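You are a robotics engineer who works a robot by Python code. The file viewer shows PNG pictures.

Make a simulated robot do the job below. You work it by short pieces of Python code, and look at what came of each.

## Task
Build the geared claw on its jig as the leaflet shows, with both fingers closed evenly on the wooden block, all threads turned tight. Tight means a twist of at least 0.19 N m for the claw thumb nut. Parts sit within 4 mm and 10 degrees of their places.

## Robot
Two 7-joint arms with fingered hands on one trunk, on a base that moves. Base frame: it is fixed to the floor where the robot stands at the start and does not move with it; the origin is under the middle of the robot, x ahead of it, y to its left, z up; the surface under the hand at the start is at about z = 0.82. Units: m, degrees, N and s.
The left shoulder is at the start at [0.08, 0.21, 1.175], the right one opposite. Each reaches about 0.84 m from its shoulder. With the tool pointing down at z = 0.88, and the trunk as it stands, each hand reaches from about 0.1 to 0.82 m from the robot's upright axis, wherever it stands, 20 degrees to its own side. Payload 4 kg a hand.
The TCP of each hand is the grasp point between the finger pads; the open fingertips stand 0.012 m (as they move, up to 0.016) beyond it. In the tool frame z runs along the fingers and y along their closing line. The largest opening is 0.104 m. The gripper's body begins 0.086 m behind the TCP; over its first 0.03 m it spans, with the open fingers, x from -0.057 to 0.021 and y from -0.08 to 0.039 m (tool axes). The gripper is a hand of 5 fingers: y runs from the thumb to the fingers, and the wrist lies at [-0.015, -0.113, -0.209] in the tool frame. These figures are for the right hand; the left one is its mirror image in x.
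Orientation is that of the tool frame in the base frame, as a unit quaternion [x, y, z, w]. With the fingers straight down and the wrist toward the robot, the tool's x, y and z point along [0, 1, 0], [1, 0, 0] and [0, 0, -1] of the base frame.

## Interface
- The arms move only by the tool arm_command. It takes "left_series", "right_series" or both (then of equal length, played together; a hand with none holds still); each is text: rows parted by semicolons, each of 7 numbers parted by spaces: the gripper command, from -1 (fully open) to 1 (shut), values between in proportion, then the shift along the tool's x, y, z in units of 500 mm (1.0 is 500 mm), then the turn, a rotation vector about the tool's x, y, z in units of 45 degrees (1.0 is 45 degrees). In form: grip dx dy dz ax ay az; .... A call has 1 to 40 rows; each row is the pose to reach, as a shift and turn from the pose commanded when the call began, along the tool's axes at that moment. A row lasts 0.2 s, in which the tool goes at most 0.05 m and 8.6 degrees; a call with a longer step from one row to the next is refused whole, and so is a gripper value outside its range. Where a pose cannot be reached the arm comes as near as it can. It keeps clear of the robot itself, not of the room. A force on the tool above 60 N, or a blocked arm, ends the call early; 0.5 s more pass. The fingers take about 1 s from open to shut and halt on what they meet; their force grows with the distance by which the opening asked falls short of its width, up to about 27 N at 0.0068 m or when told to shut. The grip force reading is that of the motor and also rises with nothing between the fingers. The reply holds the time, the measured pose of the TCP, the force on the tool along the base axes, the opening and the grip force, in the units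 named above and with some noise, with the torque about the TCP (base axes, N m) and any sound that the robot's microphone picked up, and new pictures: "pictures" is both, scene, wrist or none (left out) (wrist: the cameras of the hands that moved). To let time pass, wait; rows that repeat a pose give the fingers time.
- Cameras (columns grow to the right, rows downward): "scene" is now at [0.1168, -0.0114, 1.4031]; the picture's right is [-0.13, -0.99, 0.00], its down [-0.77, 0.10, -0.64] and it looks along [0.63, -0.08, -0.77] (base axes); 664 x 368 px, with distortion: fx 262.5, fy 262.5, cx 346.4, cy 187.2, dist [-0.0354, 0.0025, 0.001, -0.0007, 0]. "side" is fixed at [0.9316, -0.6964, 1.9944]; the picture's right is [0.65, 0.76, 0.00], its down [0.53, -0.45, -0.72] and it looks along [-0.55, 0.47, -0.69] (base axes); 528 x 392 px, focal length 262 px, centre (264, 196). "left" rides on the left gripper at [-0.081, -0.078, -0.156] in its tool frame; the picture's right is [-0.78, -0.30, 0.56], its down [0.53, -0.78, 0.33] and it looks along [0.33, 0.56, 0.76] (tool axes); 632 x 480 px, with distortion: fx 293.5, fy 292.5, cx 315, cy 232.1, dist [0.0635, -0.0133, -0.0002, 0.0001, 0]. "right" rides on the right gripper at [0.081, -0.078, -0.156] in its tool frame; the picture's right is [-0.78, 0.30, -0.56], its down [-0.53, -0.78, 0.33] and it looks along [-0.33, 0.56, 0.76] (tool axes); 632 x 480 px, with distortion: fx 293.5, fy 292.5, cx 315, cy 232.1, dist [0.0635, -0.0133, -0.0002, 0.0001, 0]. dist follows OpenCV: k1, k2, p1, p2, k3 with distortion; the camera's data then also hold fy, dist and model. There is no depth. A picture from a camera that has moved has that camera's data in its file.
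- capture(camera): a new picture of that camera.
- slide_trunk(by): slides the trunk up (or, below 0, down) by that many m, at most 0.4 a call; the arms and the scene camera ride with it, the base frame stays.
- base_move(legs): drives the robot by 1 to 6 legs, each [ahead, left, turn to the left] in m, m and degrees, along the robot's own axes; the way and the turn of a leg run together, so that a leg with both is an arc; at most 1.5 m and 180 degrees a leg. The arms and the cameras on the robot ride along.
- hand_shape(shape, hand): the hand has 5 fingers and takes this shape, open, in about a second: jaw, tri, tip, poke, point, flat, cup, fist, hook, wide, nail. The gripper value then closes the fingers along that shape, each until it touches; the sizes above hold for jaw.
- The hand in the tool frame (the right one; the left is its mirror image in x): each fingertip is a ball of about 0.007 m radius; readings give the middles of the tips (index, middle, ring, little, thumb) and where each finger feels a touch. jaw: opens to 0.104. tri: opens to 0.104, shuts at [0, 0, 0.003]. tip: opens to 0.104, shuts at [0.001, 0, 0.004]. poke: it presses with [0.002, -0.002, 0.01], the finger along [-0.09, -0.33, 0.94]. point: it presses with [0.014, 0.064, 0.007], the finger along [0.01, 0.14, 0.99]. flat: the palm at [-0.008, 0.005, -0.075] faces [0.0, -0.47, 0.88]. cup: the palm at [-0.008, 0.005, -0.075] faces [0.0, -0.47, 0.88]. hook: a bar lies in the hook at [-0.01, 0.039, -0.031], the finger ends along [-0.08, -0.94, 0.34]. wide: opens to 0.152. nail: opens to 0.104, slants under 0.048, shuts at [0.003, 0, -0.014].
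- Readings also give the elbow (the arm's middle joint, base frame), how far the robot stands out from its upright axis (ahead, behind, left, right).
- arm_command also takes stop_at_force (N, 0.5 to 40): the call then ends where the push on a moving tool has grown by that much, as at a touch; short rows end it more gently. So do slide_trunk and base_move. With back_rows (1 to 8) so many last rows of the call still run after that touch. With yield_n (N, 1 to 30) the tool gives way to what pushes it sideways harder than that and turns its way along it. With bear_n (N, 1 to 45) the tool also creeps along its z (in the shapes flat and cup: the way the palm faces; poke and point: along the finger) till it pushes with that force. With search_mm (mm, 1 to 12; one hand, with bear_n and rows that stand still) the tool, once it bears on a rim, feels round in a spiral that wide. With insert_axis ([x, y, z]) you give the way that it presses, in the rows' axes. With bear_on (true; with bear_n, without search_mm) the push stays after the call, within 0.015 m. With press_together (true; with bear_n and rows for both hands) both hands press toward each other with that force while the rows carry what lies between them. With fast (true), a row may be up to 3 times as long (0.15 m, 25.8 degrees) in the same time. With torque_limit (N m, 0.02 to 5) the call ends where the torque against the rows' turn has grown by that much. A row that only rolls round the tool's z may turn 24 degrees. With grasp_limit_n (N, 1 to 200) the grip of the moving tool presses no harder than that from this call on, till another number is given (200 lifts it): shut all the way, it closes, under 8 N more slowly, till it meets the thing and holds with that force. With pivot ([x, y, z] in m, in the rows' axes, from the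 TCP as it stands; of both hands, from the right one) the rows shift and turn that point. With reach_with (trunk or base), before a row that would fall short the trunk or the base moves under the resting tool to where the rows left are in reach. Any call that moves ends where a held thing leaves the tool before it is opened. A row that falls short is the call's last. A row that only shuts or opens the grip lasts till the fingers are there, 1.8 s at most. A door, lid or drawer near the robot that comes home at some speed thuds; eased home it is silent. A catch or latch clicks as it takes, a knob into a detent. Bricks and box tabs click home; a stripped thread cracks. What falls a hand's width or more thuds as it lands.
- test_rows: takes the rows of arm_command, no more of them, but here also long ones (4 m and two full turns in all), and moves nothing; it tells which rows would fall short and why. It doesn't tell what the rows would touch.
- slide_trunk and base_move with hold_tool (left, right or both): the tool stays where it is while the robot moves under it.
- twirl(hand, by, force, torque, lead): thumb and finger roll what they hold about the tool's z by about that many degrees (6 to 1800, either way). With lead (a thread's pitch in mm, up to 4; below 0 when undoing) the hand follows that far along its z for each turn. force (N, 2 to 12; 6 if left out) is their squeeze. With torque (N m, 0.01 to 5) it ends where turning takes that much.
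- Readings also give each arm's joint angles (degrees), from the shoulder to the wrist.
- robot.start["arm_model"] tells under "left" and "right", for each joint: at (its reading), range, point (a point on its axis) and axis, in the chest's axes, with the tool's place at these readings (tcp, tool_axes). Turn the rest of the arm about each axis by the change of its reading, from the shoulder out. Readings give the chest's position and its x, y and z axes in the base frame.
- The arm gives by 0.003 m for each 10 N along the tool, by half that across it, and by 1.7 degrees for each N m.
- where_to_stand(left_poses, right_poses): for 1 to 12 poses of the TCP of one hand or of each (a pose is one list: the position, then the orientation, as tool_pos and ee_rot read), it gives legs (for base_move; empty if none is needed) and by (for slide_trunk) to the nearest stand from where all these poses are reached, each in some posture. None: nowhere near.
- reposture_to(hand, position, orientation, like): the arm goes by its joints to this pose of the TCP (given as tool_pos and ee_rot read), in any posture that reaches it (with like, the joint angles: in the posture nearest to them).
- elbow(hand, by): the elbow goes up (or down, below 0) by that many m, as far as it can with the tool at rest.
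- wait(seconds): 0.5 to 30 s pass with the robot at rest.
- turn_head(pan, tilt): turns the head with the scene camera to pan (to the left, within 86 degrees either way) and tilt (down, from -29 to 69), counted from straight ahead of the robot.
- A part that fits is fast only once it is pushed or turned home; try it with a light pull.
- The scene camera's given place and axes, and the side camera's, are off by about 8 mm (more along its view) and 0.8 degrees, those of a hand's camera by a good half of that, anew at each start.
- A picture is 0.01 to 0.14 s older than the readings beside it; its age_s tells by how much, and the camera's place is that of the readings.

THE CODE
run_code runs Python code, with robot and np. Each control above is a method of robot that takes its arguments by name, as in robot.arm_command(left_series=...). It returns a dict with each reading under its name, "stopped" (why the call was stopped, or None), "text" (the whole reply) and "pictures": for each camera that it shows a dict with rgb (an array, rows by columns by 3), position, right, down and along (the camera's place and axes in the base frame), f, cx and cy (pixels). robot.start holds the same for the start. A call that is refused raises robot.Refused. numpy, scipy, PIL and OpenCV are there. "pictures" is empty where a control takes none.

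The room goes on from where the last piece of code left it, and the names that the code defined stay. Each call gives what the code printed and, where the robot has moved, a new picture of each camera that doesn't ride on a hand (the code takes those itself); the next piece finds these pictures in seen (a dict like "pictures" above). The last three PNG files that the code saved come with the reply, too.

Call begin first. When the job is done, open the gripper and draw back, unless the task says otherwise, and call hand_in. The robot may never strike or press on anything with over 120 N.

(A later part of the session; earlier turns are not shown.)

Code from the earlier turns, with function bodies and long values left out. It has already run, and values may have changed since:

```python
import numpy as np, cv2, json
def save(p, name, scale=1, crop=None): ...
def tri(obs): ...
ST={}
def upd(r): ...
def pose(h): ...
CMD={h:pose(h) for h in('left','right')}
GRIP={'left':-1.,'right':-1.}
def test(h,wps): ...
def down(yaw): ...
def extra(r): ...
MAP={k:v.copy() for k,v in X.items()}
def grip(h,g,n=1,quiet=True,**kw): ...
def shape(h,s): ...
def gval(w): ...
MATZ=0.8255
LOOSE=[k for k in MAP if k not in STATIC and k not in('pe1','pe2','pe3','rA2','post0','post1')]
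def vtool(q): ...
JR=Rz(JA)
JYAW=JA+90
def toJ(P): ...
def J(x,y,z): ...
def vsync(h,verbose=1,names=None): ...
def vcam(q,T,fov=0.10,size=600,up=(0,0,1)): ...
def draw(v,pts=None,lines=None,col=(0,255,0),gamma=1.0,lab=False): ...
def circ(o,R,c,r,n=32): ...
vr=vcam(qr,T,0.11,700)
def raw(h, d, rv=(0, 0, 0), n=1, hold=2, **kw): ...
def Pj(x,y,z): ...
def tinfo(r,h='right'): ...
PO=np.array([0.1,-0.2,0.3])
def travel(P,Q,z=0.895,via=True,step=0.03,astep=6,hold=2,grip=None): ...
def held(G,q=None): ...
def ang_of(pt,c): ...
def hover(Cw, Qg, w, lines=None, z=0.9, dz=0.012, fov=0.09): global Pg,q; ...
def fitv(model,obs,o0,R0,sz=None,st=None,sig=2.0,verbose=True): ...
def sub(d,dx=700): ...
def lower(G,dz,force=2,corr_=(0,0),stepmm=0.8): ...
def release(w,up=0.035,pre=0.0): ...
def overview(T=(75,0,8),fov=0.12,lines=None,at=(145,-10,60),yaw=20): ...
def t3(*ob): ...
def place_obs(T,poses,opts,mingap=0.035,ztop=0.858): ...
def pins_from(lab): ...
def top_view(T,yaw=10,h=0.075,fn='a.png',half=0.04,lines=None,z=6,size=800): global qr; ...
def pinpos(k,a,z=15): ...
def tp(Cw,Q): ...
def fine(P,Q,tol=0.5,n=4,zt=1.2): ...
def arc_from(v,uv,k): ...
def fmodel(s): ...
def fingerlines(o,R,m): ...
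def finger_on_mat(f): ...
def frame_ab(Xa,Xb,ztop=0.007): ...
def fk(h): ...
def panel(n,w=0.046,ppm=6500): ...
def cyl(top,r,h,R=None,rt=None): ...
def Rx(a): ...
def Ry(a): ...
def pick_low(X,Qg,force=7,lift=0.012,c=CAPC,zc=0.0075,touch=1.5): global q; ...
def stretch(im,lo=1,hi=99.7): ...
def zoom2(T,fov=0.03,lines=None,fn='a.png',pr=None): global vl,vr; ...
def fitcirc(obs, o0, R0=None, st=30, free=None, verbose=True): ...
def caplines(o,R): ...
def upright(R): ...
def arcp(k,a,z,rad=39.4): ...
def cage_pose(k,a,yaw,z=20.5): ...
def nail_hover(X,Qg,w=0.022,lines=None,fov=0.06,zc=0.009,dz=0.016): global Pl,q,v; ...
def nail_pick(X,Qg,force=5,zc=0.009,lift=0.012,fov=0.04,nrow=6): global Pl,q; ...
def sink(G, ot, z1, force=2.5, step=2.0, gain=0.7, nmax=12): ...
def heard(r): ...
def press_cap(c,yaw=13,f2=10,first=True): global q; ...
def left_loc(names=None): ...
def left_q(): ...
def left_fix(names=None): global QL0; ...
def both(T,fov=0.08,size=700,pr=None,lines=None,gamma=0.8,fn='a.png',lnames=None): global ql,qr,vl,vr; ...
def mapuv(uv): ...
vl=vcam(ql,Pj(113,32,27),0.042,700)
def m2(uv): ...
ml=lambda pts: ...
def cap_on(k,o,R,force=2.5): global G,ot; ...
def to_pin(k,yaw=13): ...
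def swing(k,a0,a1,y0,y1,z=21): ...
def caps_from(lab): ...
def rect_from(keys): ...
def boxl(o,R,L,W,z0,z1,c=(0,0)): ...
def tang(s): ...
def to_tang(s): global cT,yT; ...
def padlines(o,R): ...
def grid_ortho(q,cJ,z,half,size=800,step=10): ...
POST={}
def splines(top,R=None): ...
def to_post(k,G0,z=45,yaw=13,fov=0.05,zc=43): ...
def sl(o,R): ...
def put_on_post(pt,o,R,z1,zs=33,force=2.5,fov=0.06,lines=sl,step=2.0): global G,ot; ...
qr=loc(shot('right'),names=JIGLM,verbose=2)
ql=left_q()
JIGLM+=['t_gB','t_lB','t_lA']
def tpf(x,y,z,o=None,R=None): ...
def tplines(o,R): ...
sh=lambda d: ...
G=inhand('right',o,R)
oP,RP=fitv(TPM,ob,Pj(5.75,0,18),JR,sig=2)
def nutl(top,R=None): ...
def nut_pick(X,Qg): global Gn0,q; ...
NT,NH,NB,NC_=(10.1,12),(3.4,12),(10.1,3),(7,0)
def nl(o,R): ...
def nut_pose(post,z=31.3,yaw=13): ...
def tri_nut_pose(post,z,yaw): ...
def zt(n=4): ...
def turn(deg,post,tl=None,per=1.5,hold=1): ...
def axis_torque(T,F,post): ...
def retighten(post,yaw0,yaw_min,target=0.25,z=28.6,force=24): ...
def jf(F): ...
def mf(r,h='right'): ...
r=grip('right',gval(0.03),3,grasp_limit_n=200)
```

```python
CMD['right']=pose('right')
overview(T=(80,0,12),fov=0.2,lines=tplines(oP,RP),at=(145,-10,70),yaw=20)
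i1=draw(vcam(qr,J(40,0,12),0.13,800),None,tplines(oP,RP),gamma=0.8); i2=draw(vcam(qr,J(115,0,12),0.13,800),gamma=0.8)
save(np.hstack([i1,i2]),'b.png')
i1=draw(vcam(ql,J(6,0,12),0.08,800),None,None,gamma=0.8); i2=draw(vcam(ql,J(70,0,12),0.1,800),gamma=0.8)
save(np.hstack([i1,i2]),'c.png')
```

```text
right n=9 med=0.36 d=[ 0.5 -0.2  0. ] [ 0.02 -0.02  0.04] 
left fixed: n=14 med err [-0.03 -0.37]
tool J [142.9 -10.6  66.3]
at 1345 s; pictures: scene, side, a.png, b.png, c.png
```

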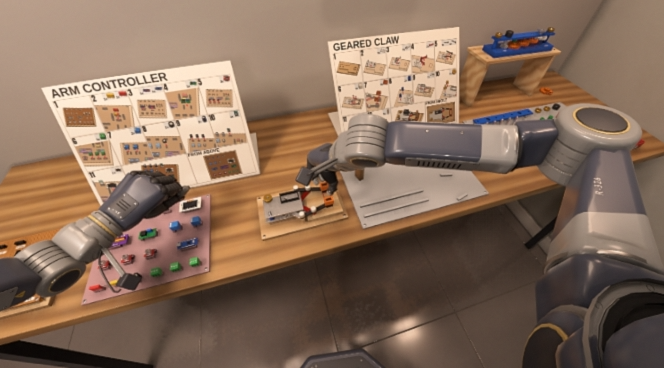

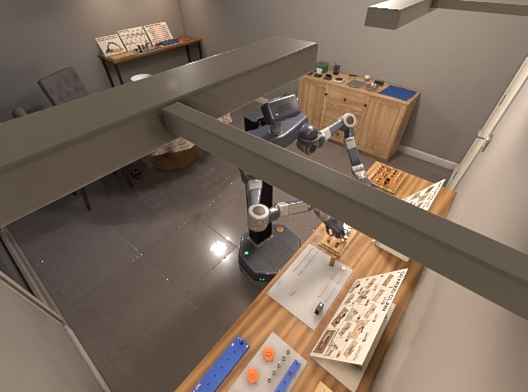

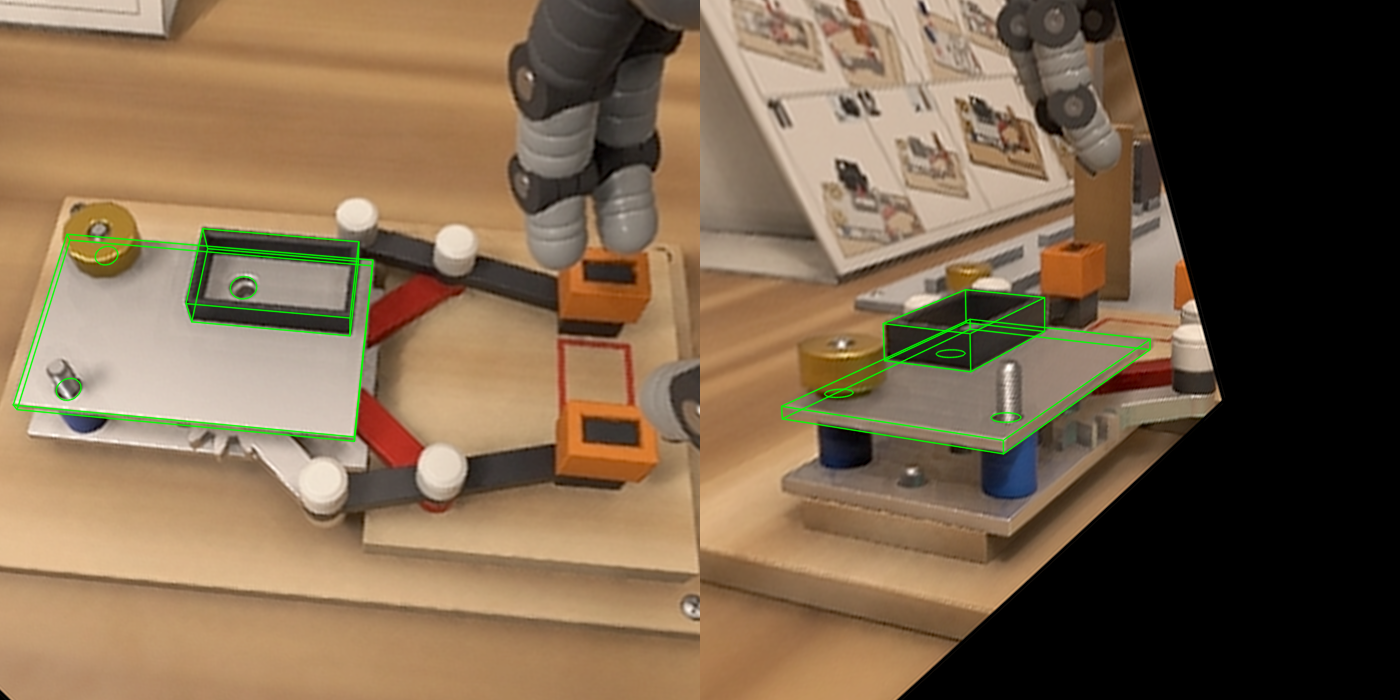

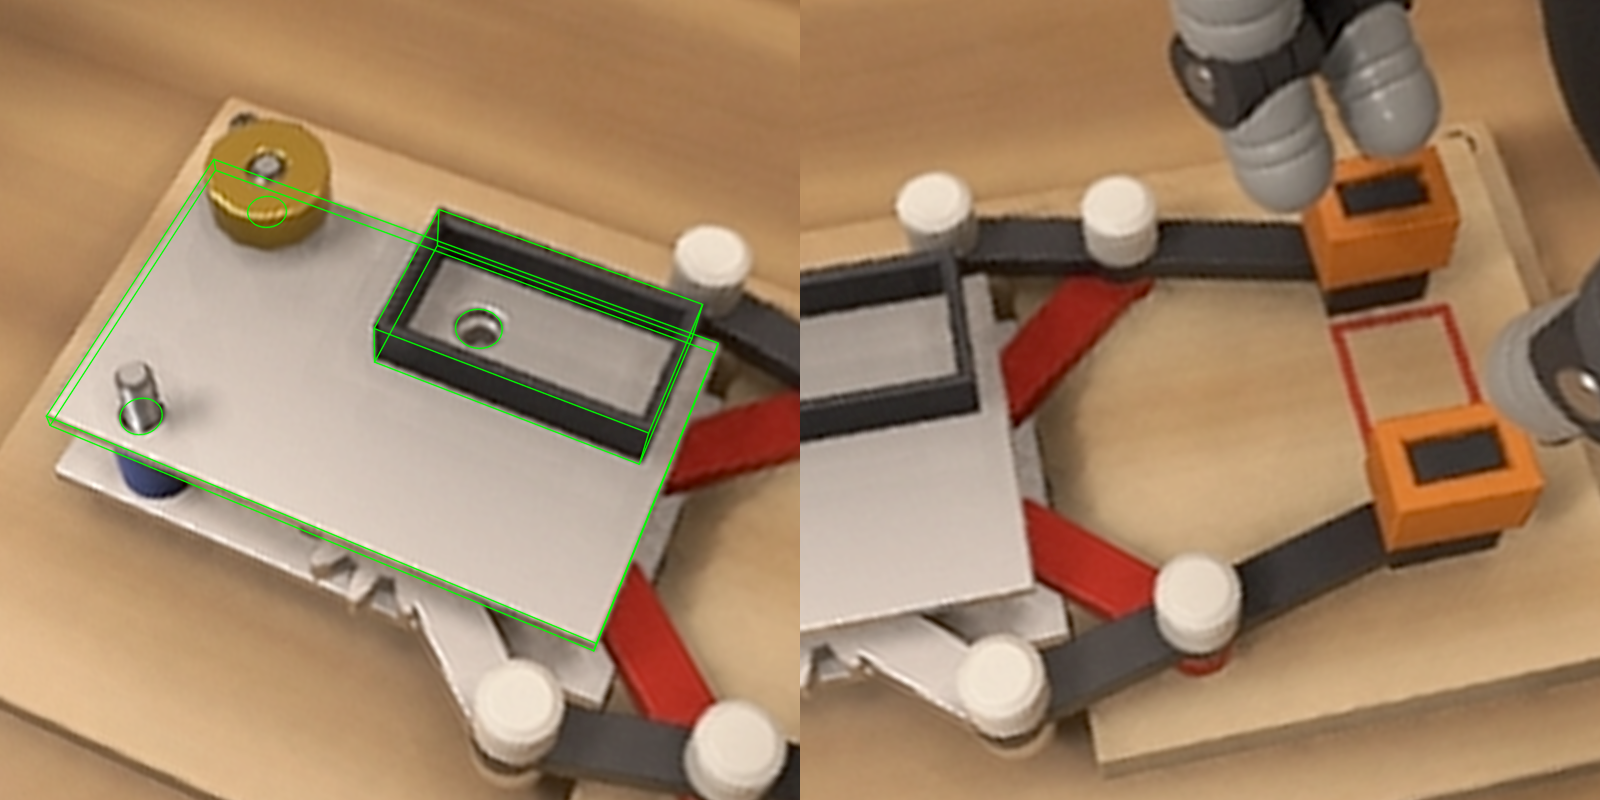

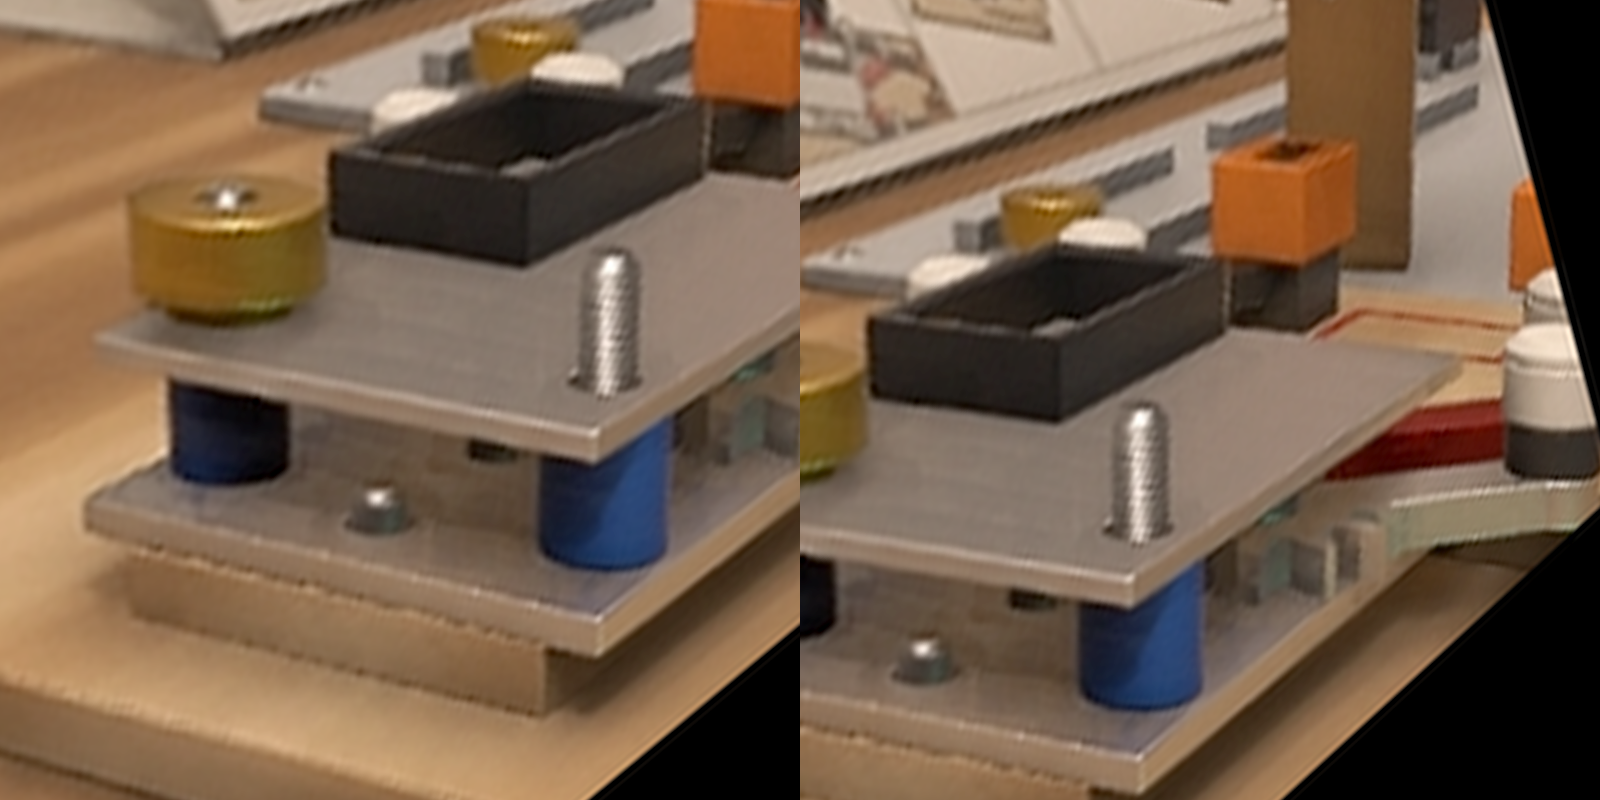

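```python
print(MAP['nut2'],LOOSE, NT,NH,NB,NC_)
X=np.r_[MAP['nut2'][:2],MATZ+0.0124]
Qg=down(JYAW+90)
print(test('right',[(np.r_[X[:2],0.93],Qg),(np.r_[X[:2],0.838],Qg)]))
```

```text
[0.6491 0.052  0.8385] ['nut2', 'sv_a', 'sv_b', 'sv_c', 'sv_d', 'sv_dot'] (10.1, 12) (3.4, 12) (10.1, 3) (7, 0)
right hand would fall short: row 5 (row 5: joint 4 at its end (1 is at the shoulder); short by 0.069 m and 1.0 degrees; no clear posture reaches the last pose from here; it does with the base 0.1 m ahead and 0.0 to the left; it does with the tool turned by [5.0, -30.0, 0.0] degrees about the base axes; with reach_with the robot looks for a place from which the rows are in reach)
right fingertips at the last pose, as now bent (base frame): [[0.638, 0.071, 0.836], [0.655, 0.074, 0.836], [0.676, 0.048, 0.896], [0.687, 0.049, 0.902], [0.654, 0.028, 0.837]]
at 1345 s; pictures: scene, side
```

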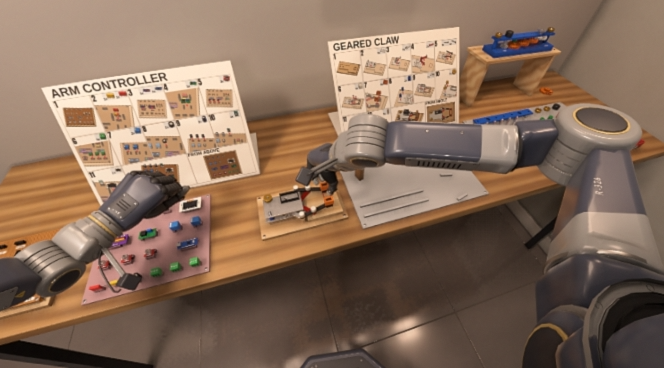

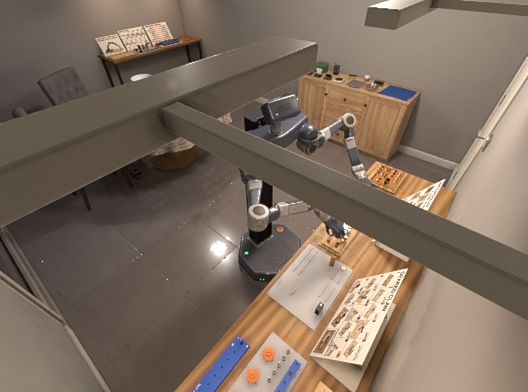

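```python
import re
def ok(P,Q):
    P0,Q0=CMD['right']
    t=test('right',[(np.r_[P[:2],0.93],Q),(np.array(P),Q)])
    l=t.split('\n')[0]; m=re.search(r'short by ([\d.]+) m',l)
    return 'ok' if 'fall short' not in l else 'short '+(m.group(1) if m else l[:80])
for yaw in (100,85,70,55,40,10,-30,-60,-80): print('nut',yaw,ok(np.r_[X[:2],0.838],down(yaw)))
for yaw in (10,100,-80): print('servo',yaw,ok(np.r_[0.7055,-0.1985,0.86],down(yaw)))
for yaw in (27,117,-63): print('block',yaw,ok(np.r_[0.5945,0.0266,0.89],down(yaw)))
i1=draw(vcam(qr,X,0.12,700),gamma=0.8); i2=draw(vcam(ql,X,0.1,700),gamma=0.8); save(np.hstack([i1,i2]),'a.png')
```

```text
nut 100 short 0.069
nut 85 ok
nut 70 ok
nut 55 ok
nut 40 ok
nut 10 ok
nut -30 ok
nut -60 ok
nut -80 ok
servo 10 ok
servo 100 short 0.097
servo -80 ok
block 27 ok
block 117 ok
block -63 ok
at 1345 s; pictures: scene, side, a.png
```

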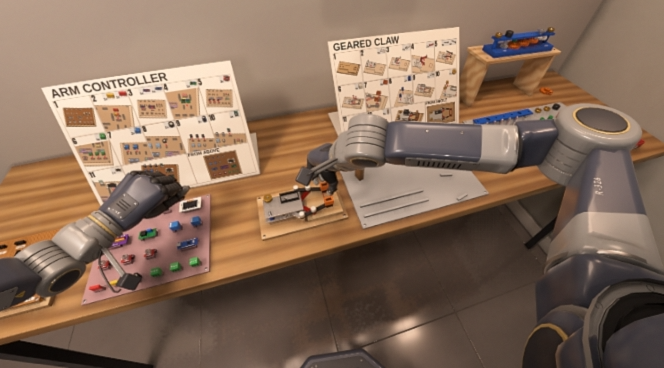

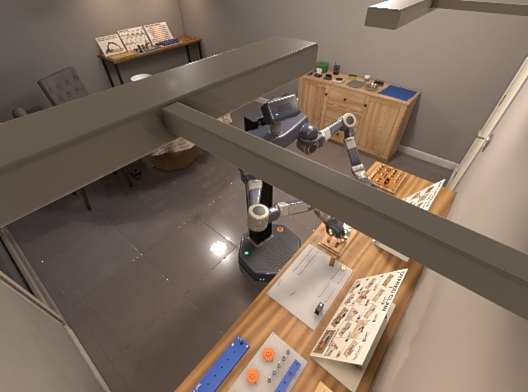

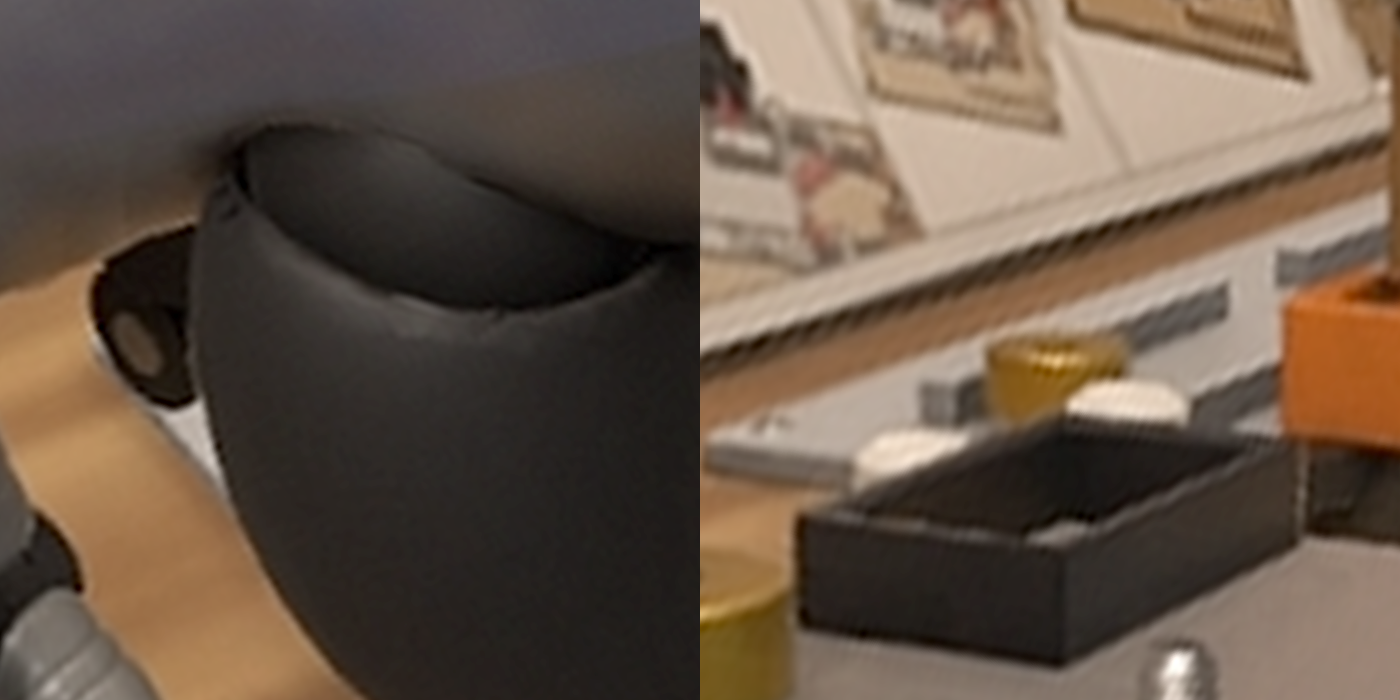

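```python
r=raw('right',np.array([0,0,0.02]),n=2,hold=0)
shape('right','tip'); grip('right',gval(0.029),2)
Qg=down(83)
r=travel(np.r_[X[:2],0.93],Qg,z=0.93); print(extra(r), r['right_joint angles'])
q=vsync('right',verbose=2)
save(np.hstack([draw(vcam(q,X,0.16,700),gamma=0.8),draw(vcam(q,X,0.05,700),None,nl(X-[0,0,0.012],JR),gamma=0.8)]),'a.png')
```

```text
["right joints allow a turn about the tool's z of: [170.0, -10.0]"] [14.9, 84.0, -76.3, 30.7, 110.0, -78.5, -70.9]
right n=13 med=0.29 d=[-0.1 -0.2  0.2] [-0.   -0.    0.02] {'mFL': 0.3, 'jFL': 0.3, 'jFR': 0.2, 'jNL': 0.3, 'jNR': 0.5, 'rr2': 0.6, 'rB0': 0.4, 'rB3': 0.9, 'mcFL': 0.4, 'jcFL': 0.2, 'jcNL': 0.2, 'L1': 0.3, 'nut2': 0.1}
at 1351 s; pictures: scene, side, a.png
```

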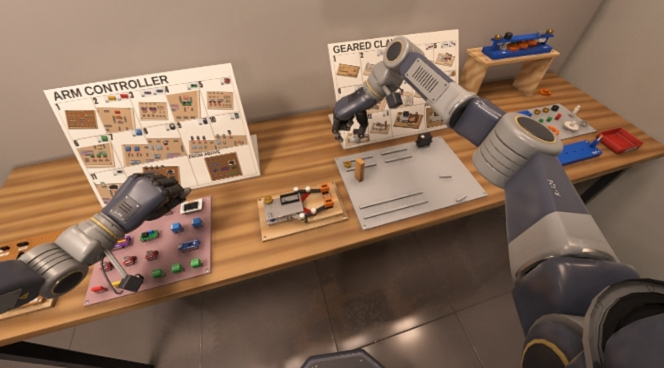

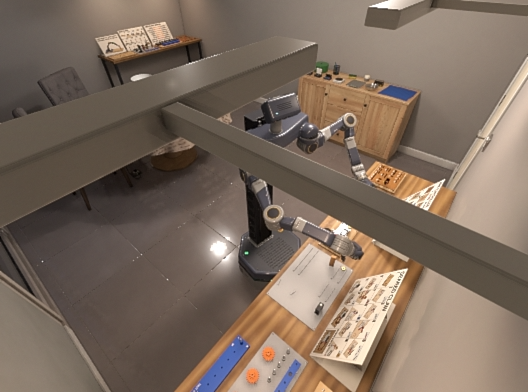

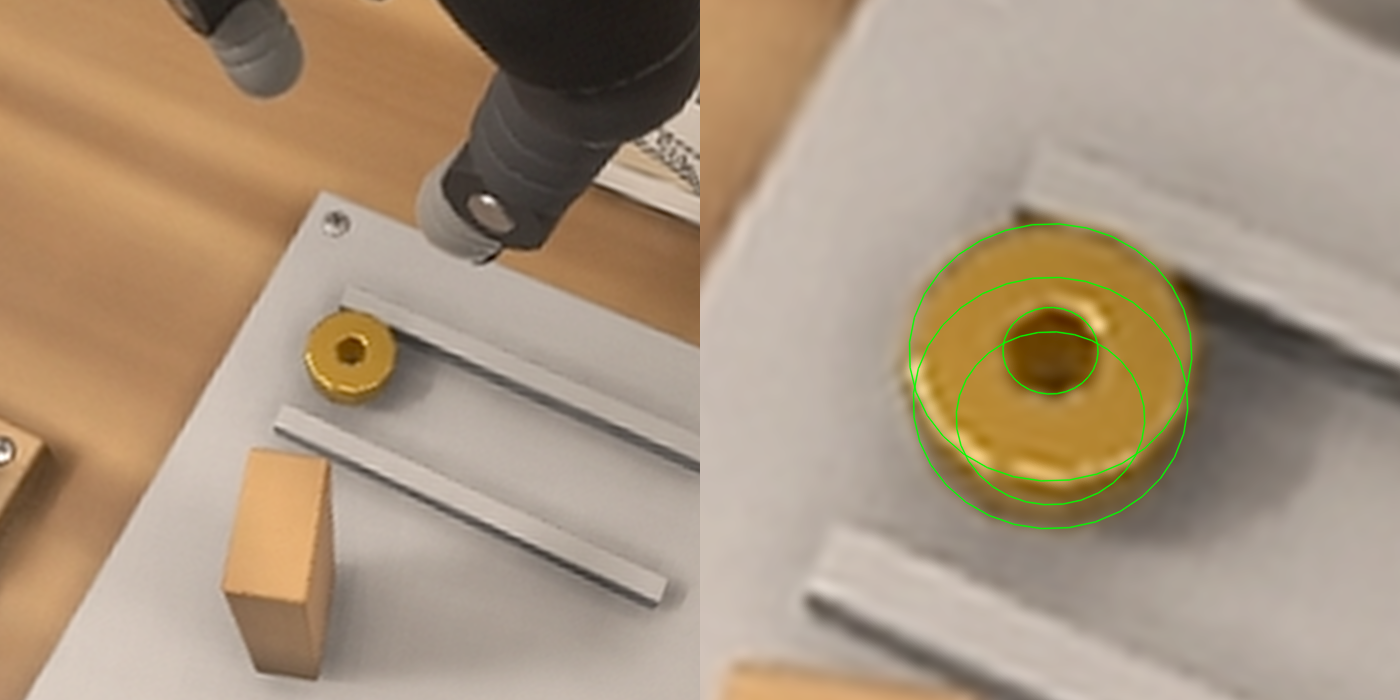

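```python
Cw=np.r_[X[:2],MATZ+0.0095]
hover(Cw,Qg,0.030,lines=nl(X-[0,0,0.012],JR),z=0.90,dz=0.012,fov=0.12)
print(ST['right_joint angles'])
ql=left_q(); save(draw(vcam(ql,X+[0,0,0.03],0.16,700),gamma=0.8),'b.png')
```

```text
right n=7 med=0.45 d=[-0.5  1.1 -0.1] [-0.04 -0.02  0.06] 
  servo [-1.5 -1.3 -0. ] [-0.18 -0.2   0.16] n=7 med=0.47 d=[-0.1  1.9 -0.3] [-0.08 -0.06  0.05]
  servo [-0.  -0.7  0. ] [ 0.33  0.3  -0.32] n=6 med=0.36 d=[ 0.5  0.8 -1.3] [-0.09 -0.03  0.  ]
open 27.7 gf 0.1 tips [[-0.7, 21.2, 4.4], [-9.0, -3.7, -47.9], [0.1, -21.7, 3.7]] touch []
[12.3, 77.4, -78.6, 24.6, 111.4, -73.1, -78.4]
left fixed: n=5 med err [-0.15 -0.07]
at 1355 s; pictures: scene, side, a.png, b.png
```

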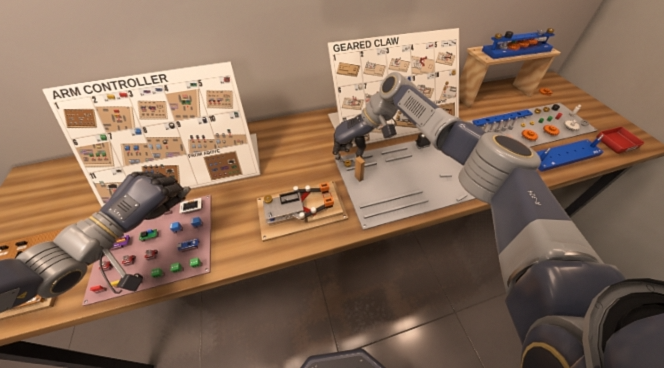

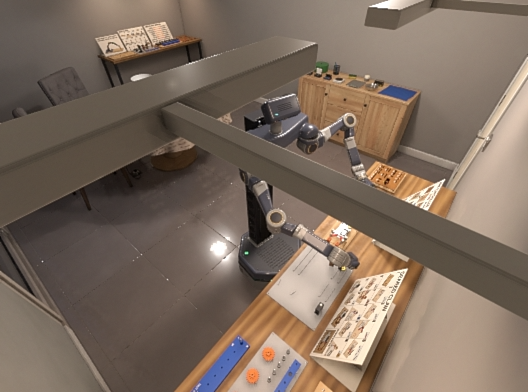

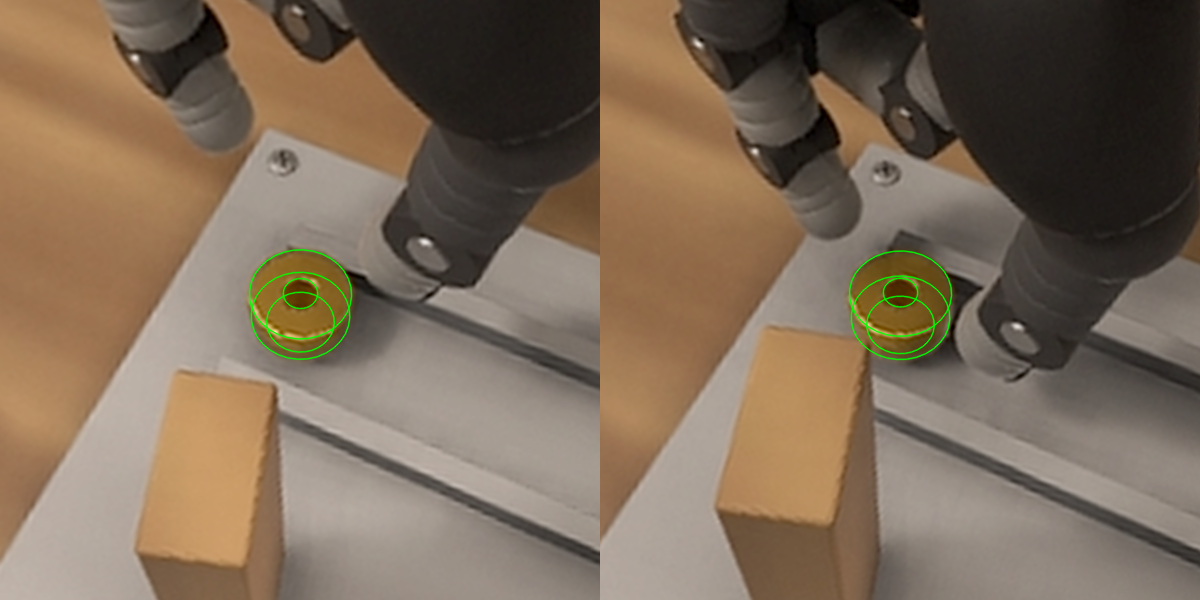

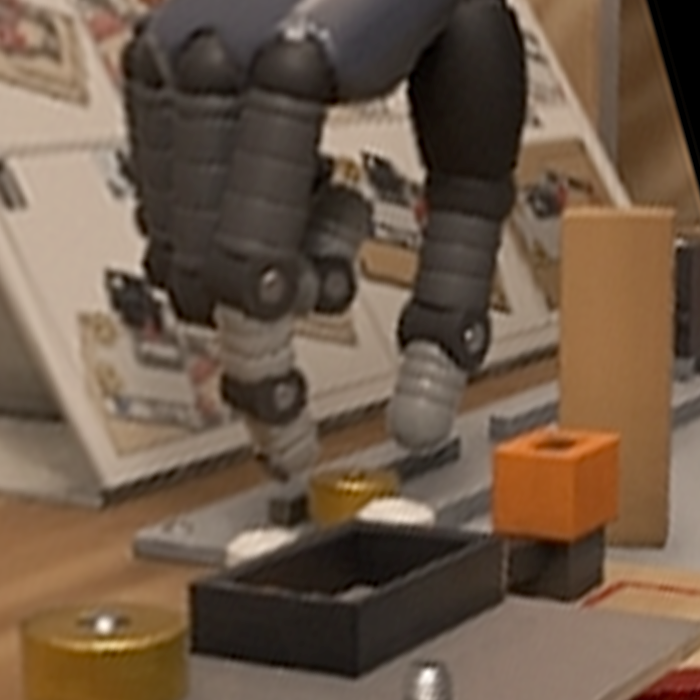

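```python
okp=nut_pick(X,Qg); print(okp)
if 'nut2' in LOOSE: LOOSE.remove('nut2')
```

```text
None [-0.9, 0.4, 0.9] open 27.6 gf 0.0 tips [[-0.7, 21.2, 4.4], [-9.0, -3.7, -47.9], [0.3, -22.7, 2.3]] touch ['right_touch: [-, -, -, -, [0.0029, -0.0269, 0.0126]]']
off [0.5863 0.8795 0.6223]
open 15.3 gf 8.3 tips [[1.0, 15.3, 4.4], [-9.0, -3.8, -52.4], [0.2, -14.6, 3.0]] touch ['right_touch: [[0.0013, 0.0098, 0.0037], -, -, -, [-0.0004, -0.0087, 0.0029]]']
open 14.2 gf 8.1 tips [[1.0, 15.3, 4.4], [-8.7, -2.0, -58.4], [-0.3, -13.3, 3.3]] touch ['right_touch: [[0.0009, 0.0101, 0.0043], -, -, -, [0.0005, -0.0095, 0.0029]]'] None
True
at 1362 s; pictures: scene, side, b.png
```

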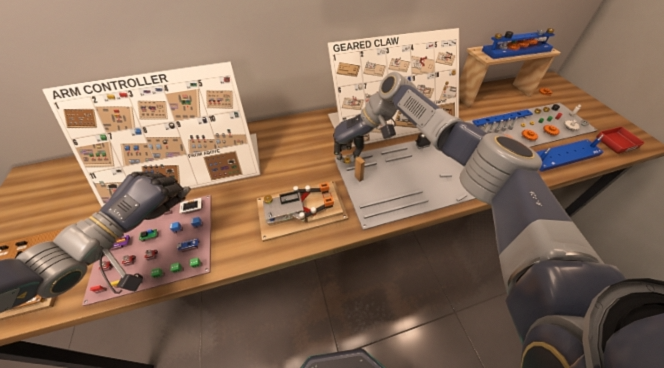

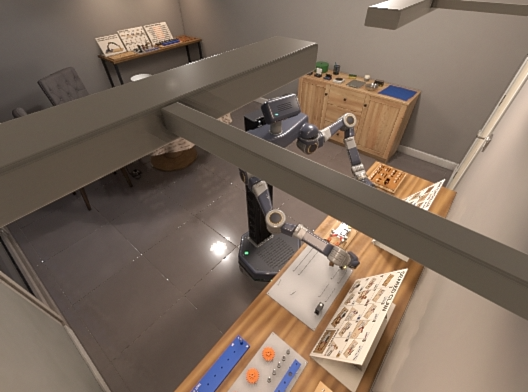

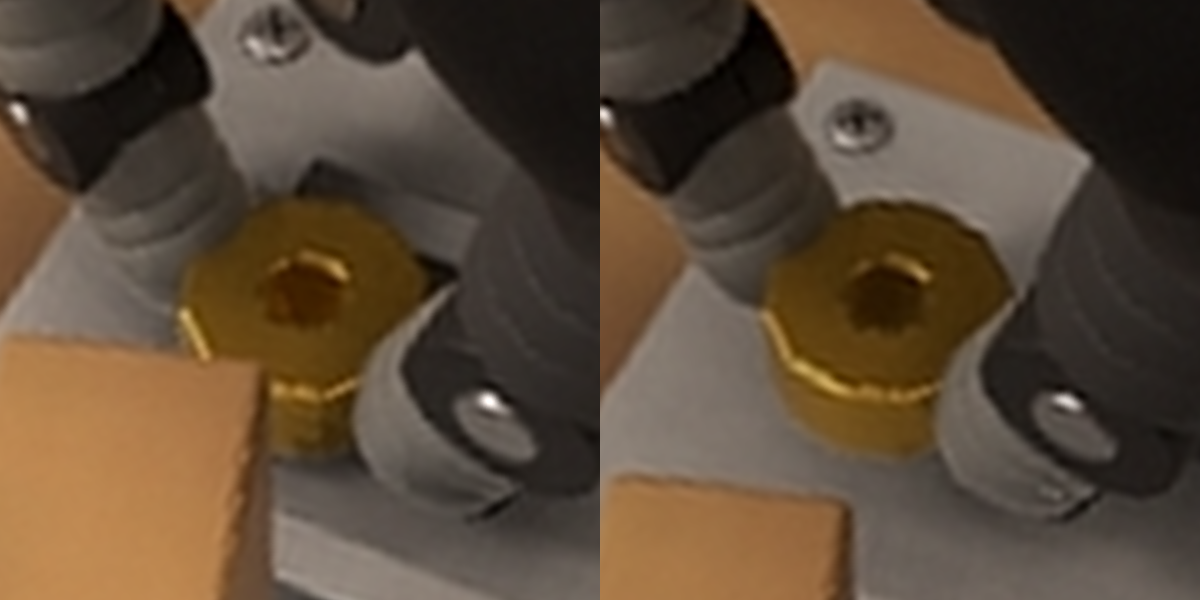

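```python
to_post('B',Gn0,z=44,fov=0.05,zc=42)
o,R=held(Gn0); print(np.round(toJ(o)-PO,1))
```

```text
open 15.1 gf 7.7 tips [[1.0, 15.3, 4.4], [-8.7, -2.0, -58.4], [0.4, -14.3, 2.4]] touch ['right_touch: [[0.0015, 0.0104, 0.0038], -, -, -, [0.0015, -0.0089, 0.0032]]']
right n=5 med=0.31 d=[ 0.5  0.9 -1.4] [0.02 0.01 0.04] 
left fixed: n=7 med err [-0.05 -0.14]
tool J [  8.4 -18.8  55.3]
[  9.1 -20.3  42.8]
at 1366 s; pictures: scene, side, a.png
```

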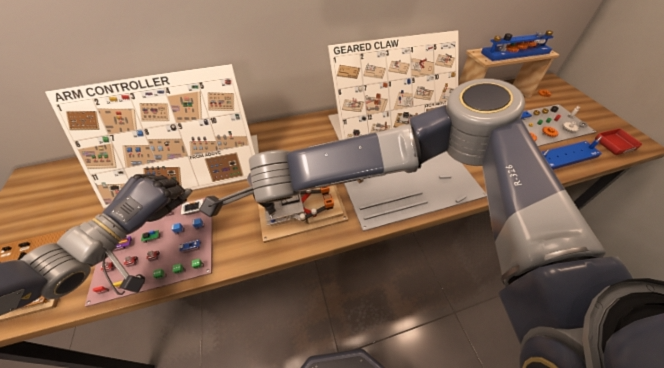

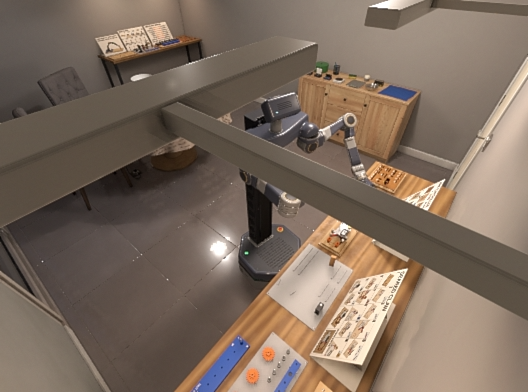

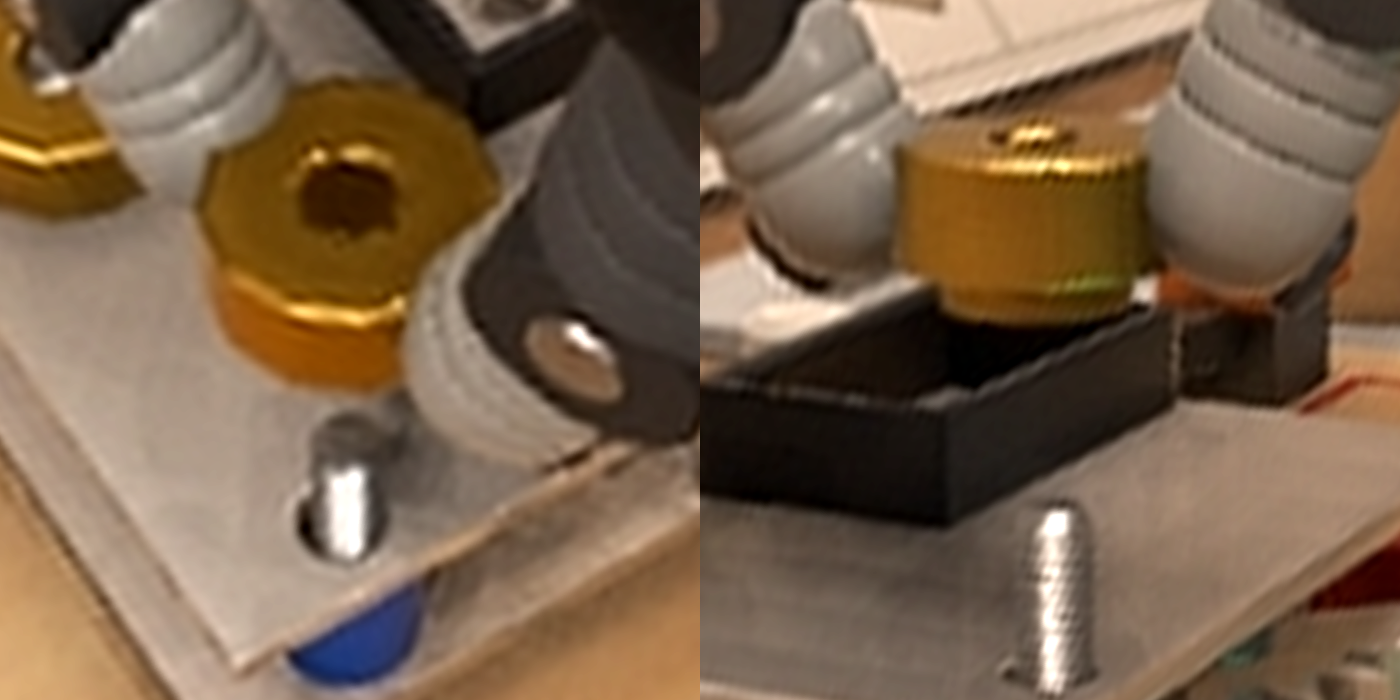

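```python
obs=[(vr,NT,[(197,212),(212,160),(330,78),(400,82),(465,120),(499,185),(400,305),(340,320),(275,306),(225,268)]),
     (vr,NH,[(297,190),(345,148),(398,190),(350,238)]),
     (vr,NB,[(220,325),(250,365),(300,388),(360,392)]),
     (vl,NT,[(197,150),(330,119),(330,172),(260,166),(400,168)]),
     (vl,NB,[(198,262),(225,280)]),
     (vl,NC_,[(242,308),(330,325),(290,321),(390,320),(428,306)])]
o,R=fitcirc(obs,o)
Xp=tri([(vr,(355,437)),(vl,(356,507))]); print(Xp)
Xp=Xp[0] if isinstance(Xp,tuple) else Xp
print(np.round(toJ(Xp)-PO,1), np.round(toJ(POST['B'])-PO,1))
zoom2(np.r_[POST['B'][:2],Pj(0,0,42)[2]],0.05,lines=nl(o,R)+[circ(POST['B'],JR,(0,0,h_),2.6) for h_ in(0,-12.6)])
```

```text
P [  7.7 -19.8  44.9] axis lean X,Y [-1.1  1.1] sd [0.2 0.2 0.2] [1. 1.] res [3, -3, 1, 2, 1, 1, -7, 0, 1, 0, 2, 7, -1, 1, 1, 5, 2, -1, -3, -6, 6, 1, 7, -4, -6, -4, -1, -4, 0, 0]
(array([0.4757, 0.2614, 0.8723]), [array([-0.1, -0.1]), array([0.1, 0.1])])
[  6.1 -22.4  30.3] [  5.9 -22.   30.3]
at 1366 s; pictures: a.png
```

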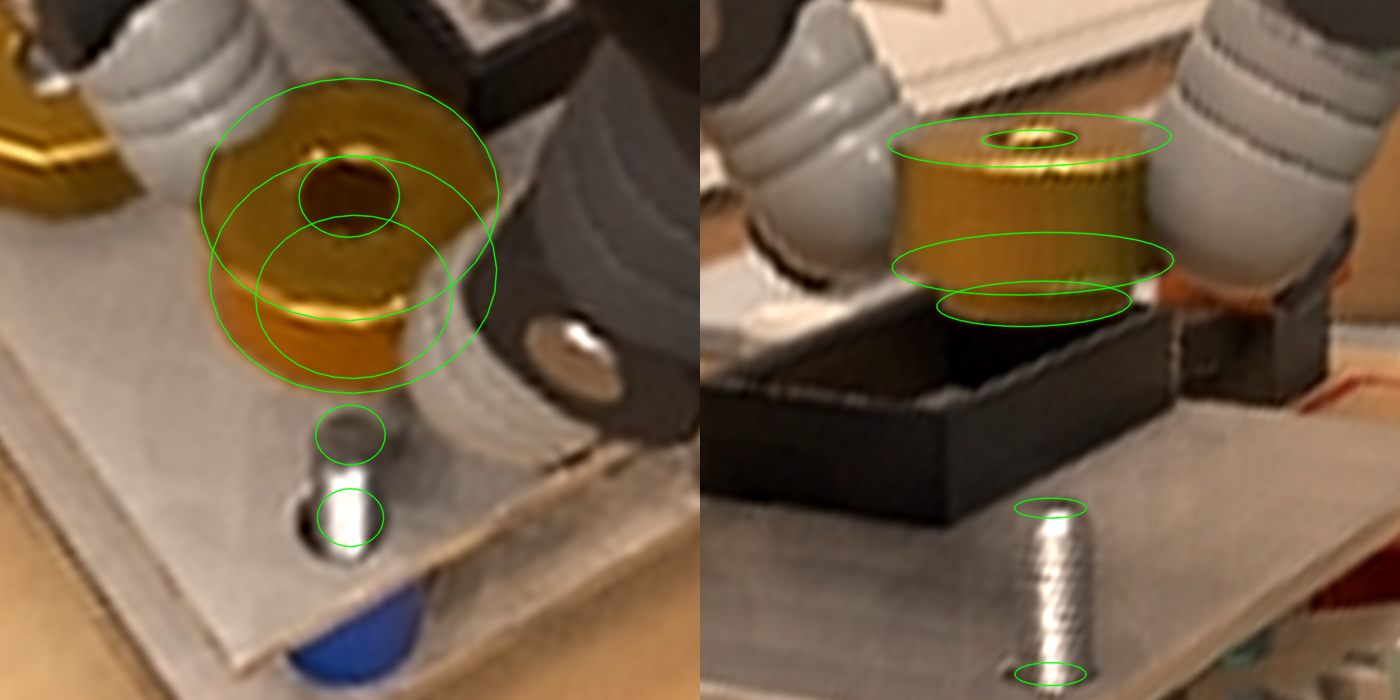

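```python
postB=Xp.copy()
okp=put_on_post(postB,o,R,18,lines=nl,step=1.5); print(okp, np.round(toJ(held(G)[0])-PO,1))
```

```text
align [1.6 2.6 9.9] [-1.1 -1.1 -0. ] 5
  align [-0.3  0.  -0.4] [-0.   0.4  0. ] 6
  align [-0.3  0.   1.6] [-0.   0.4  0. ] 6
  align [-0.   0.9  0.8] [-0.1  0.3  0. ] 6
  align [-0.1  0.9  0.8] [-0.1  0.3  0. ] 6
  align [ 0.5 -0.5  1.2] [-0.1  0.3  0. ] 6
  align [ 0.4 -0.4 -1.1] [-0.   0.3  0. ] 6
  sink [ 0.4 -0.5] 32.3 [-1.1  0.5 -0.3] []
  sink [-0.5  0.7] 31.3 [-0.  -0.1  0.1] []
  sink [-0.4 -0.3] 29.4 [-0.3  0.8 -1.3] []
  sink [-0.4  0.4] 27.5 [ 0.5 -0.5 -1. ] []
  sink [0.2 0.7] 26.1 [-1.4  0.7  0.3] []
  sink [0.9 0.6] 25.4 [ 0.2  0.7 -0.5] []
  sink [ 0.4 -0.2] 24.8 done
  sink [ 0.4 -0.2] 24.8 [0.1 1.9 2.2] []
  sink [-0.7  0.1] 21.1 [0.4 1.1 0.9] []
  STOP at [-1.   0.2] 21.0 stopped in row 6 (right hand): the force on the tool changed
right n=6 med=0.42 d=[ 1.5  0.1 -0.4] [-0.01 -0.1  -0.04] 
left fixed: n=3 med err [-0.09 -0.17]
tool J [  6.1 -21.4  31.4]
False [  5.1 -22.2  21. ]
at 1379 s; pictures: scene, side, a.png
```

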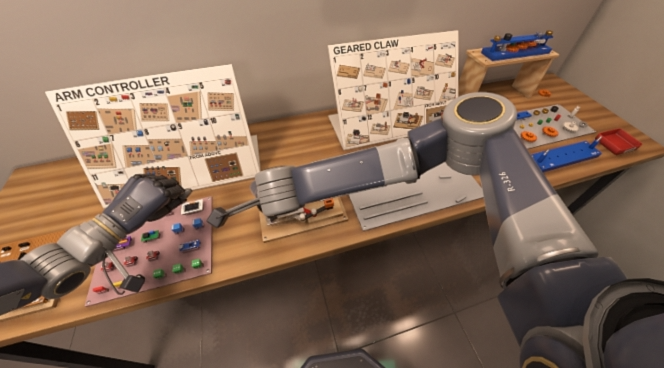

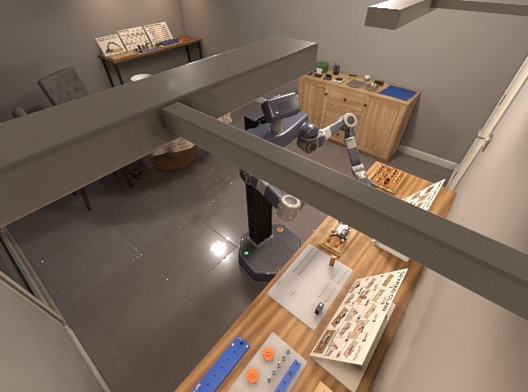

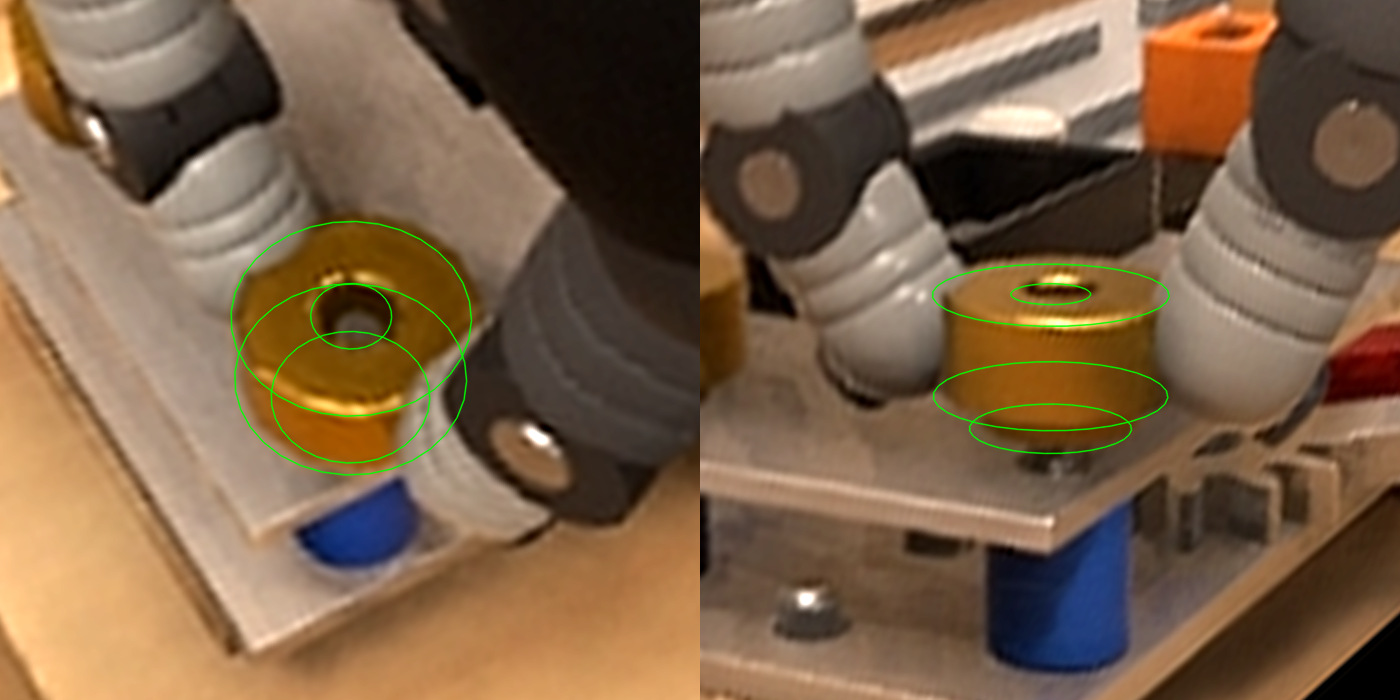

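```python
r=grip('right',gval(0.027),2); print(tinfo(r))
q=vsync('right',names=JIGLM,verbose=0)
P,Q=nut_pose(postB,z=31.5); q=fine(P,Q,tol=0.6,n=4,zt=0.8)
r=upd(robot.twirl(hand='right',by=450,force=6,torque=0.1)); print(extra(r),tinfo(r))
CMD['right']=pose('right'); GRIP['right']=gval(r['right_opening'])
both(postB,0.06); CMD['right']=vtool(qr)
ob=np.r_[postB[:2],Pj(0,0,17.7)[2]]
zoom2(ob+[0,0,0.007],0.06,nl(ob,JR))
```

```text
open 27.0 gf 0.0 tips [[0.1, 20.4, 3.8], [-7.5, -5.1, -49.6], [0.5, -21.1, 2.7]] touch []
  fine [0.4 0.5 0.6] 4
['fingers rolled: 456.0', 'strokes: 11'] open 20.8 gf 0.1 tips [[7.2, 18.4, 3.0], [-8.0, -3.3, -51.0], [-7.5, -17.2, 2.6]] touch []
right n=6 med=0.39 d=[ 0.8 -0.3 -0.8] [-0.01 -0.07 -0.04] 
left fixed: n=3 med err [-0.13 -0.11]
tool J [  6.8 -21.7  32.4]
at 1409 s; pictures: scene, side, a.png
```

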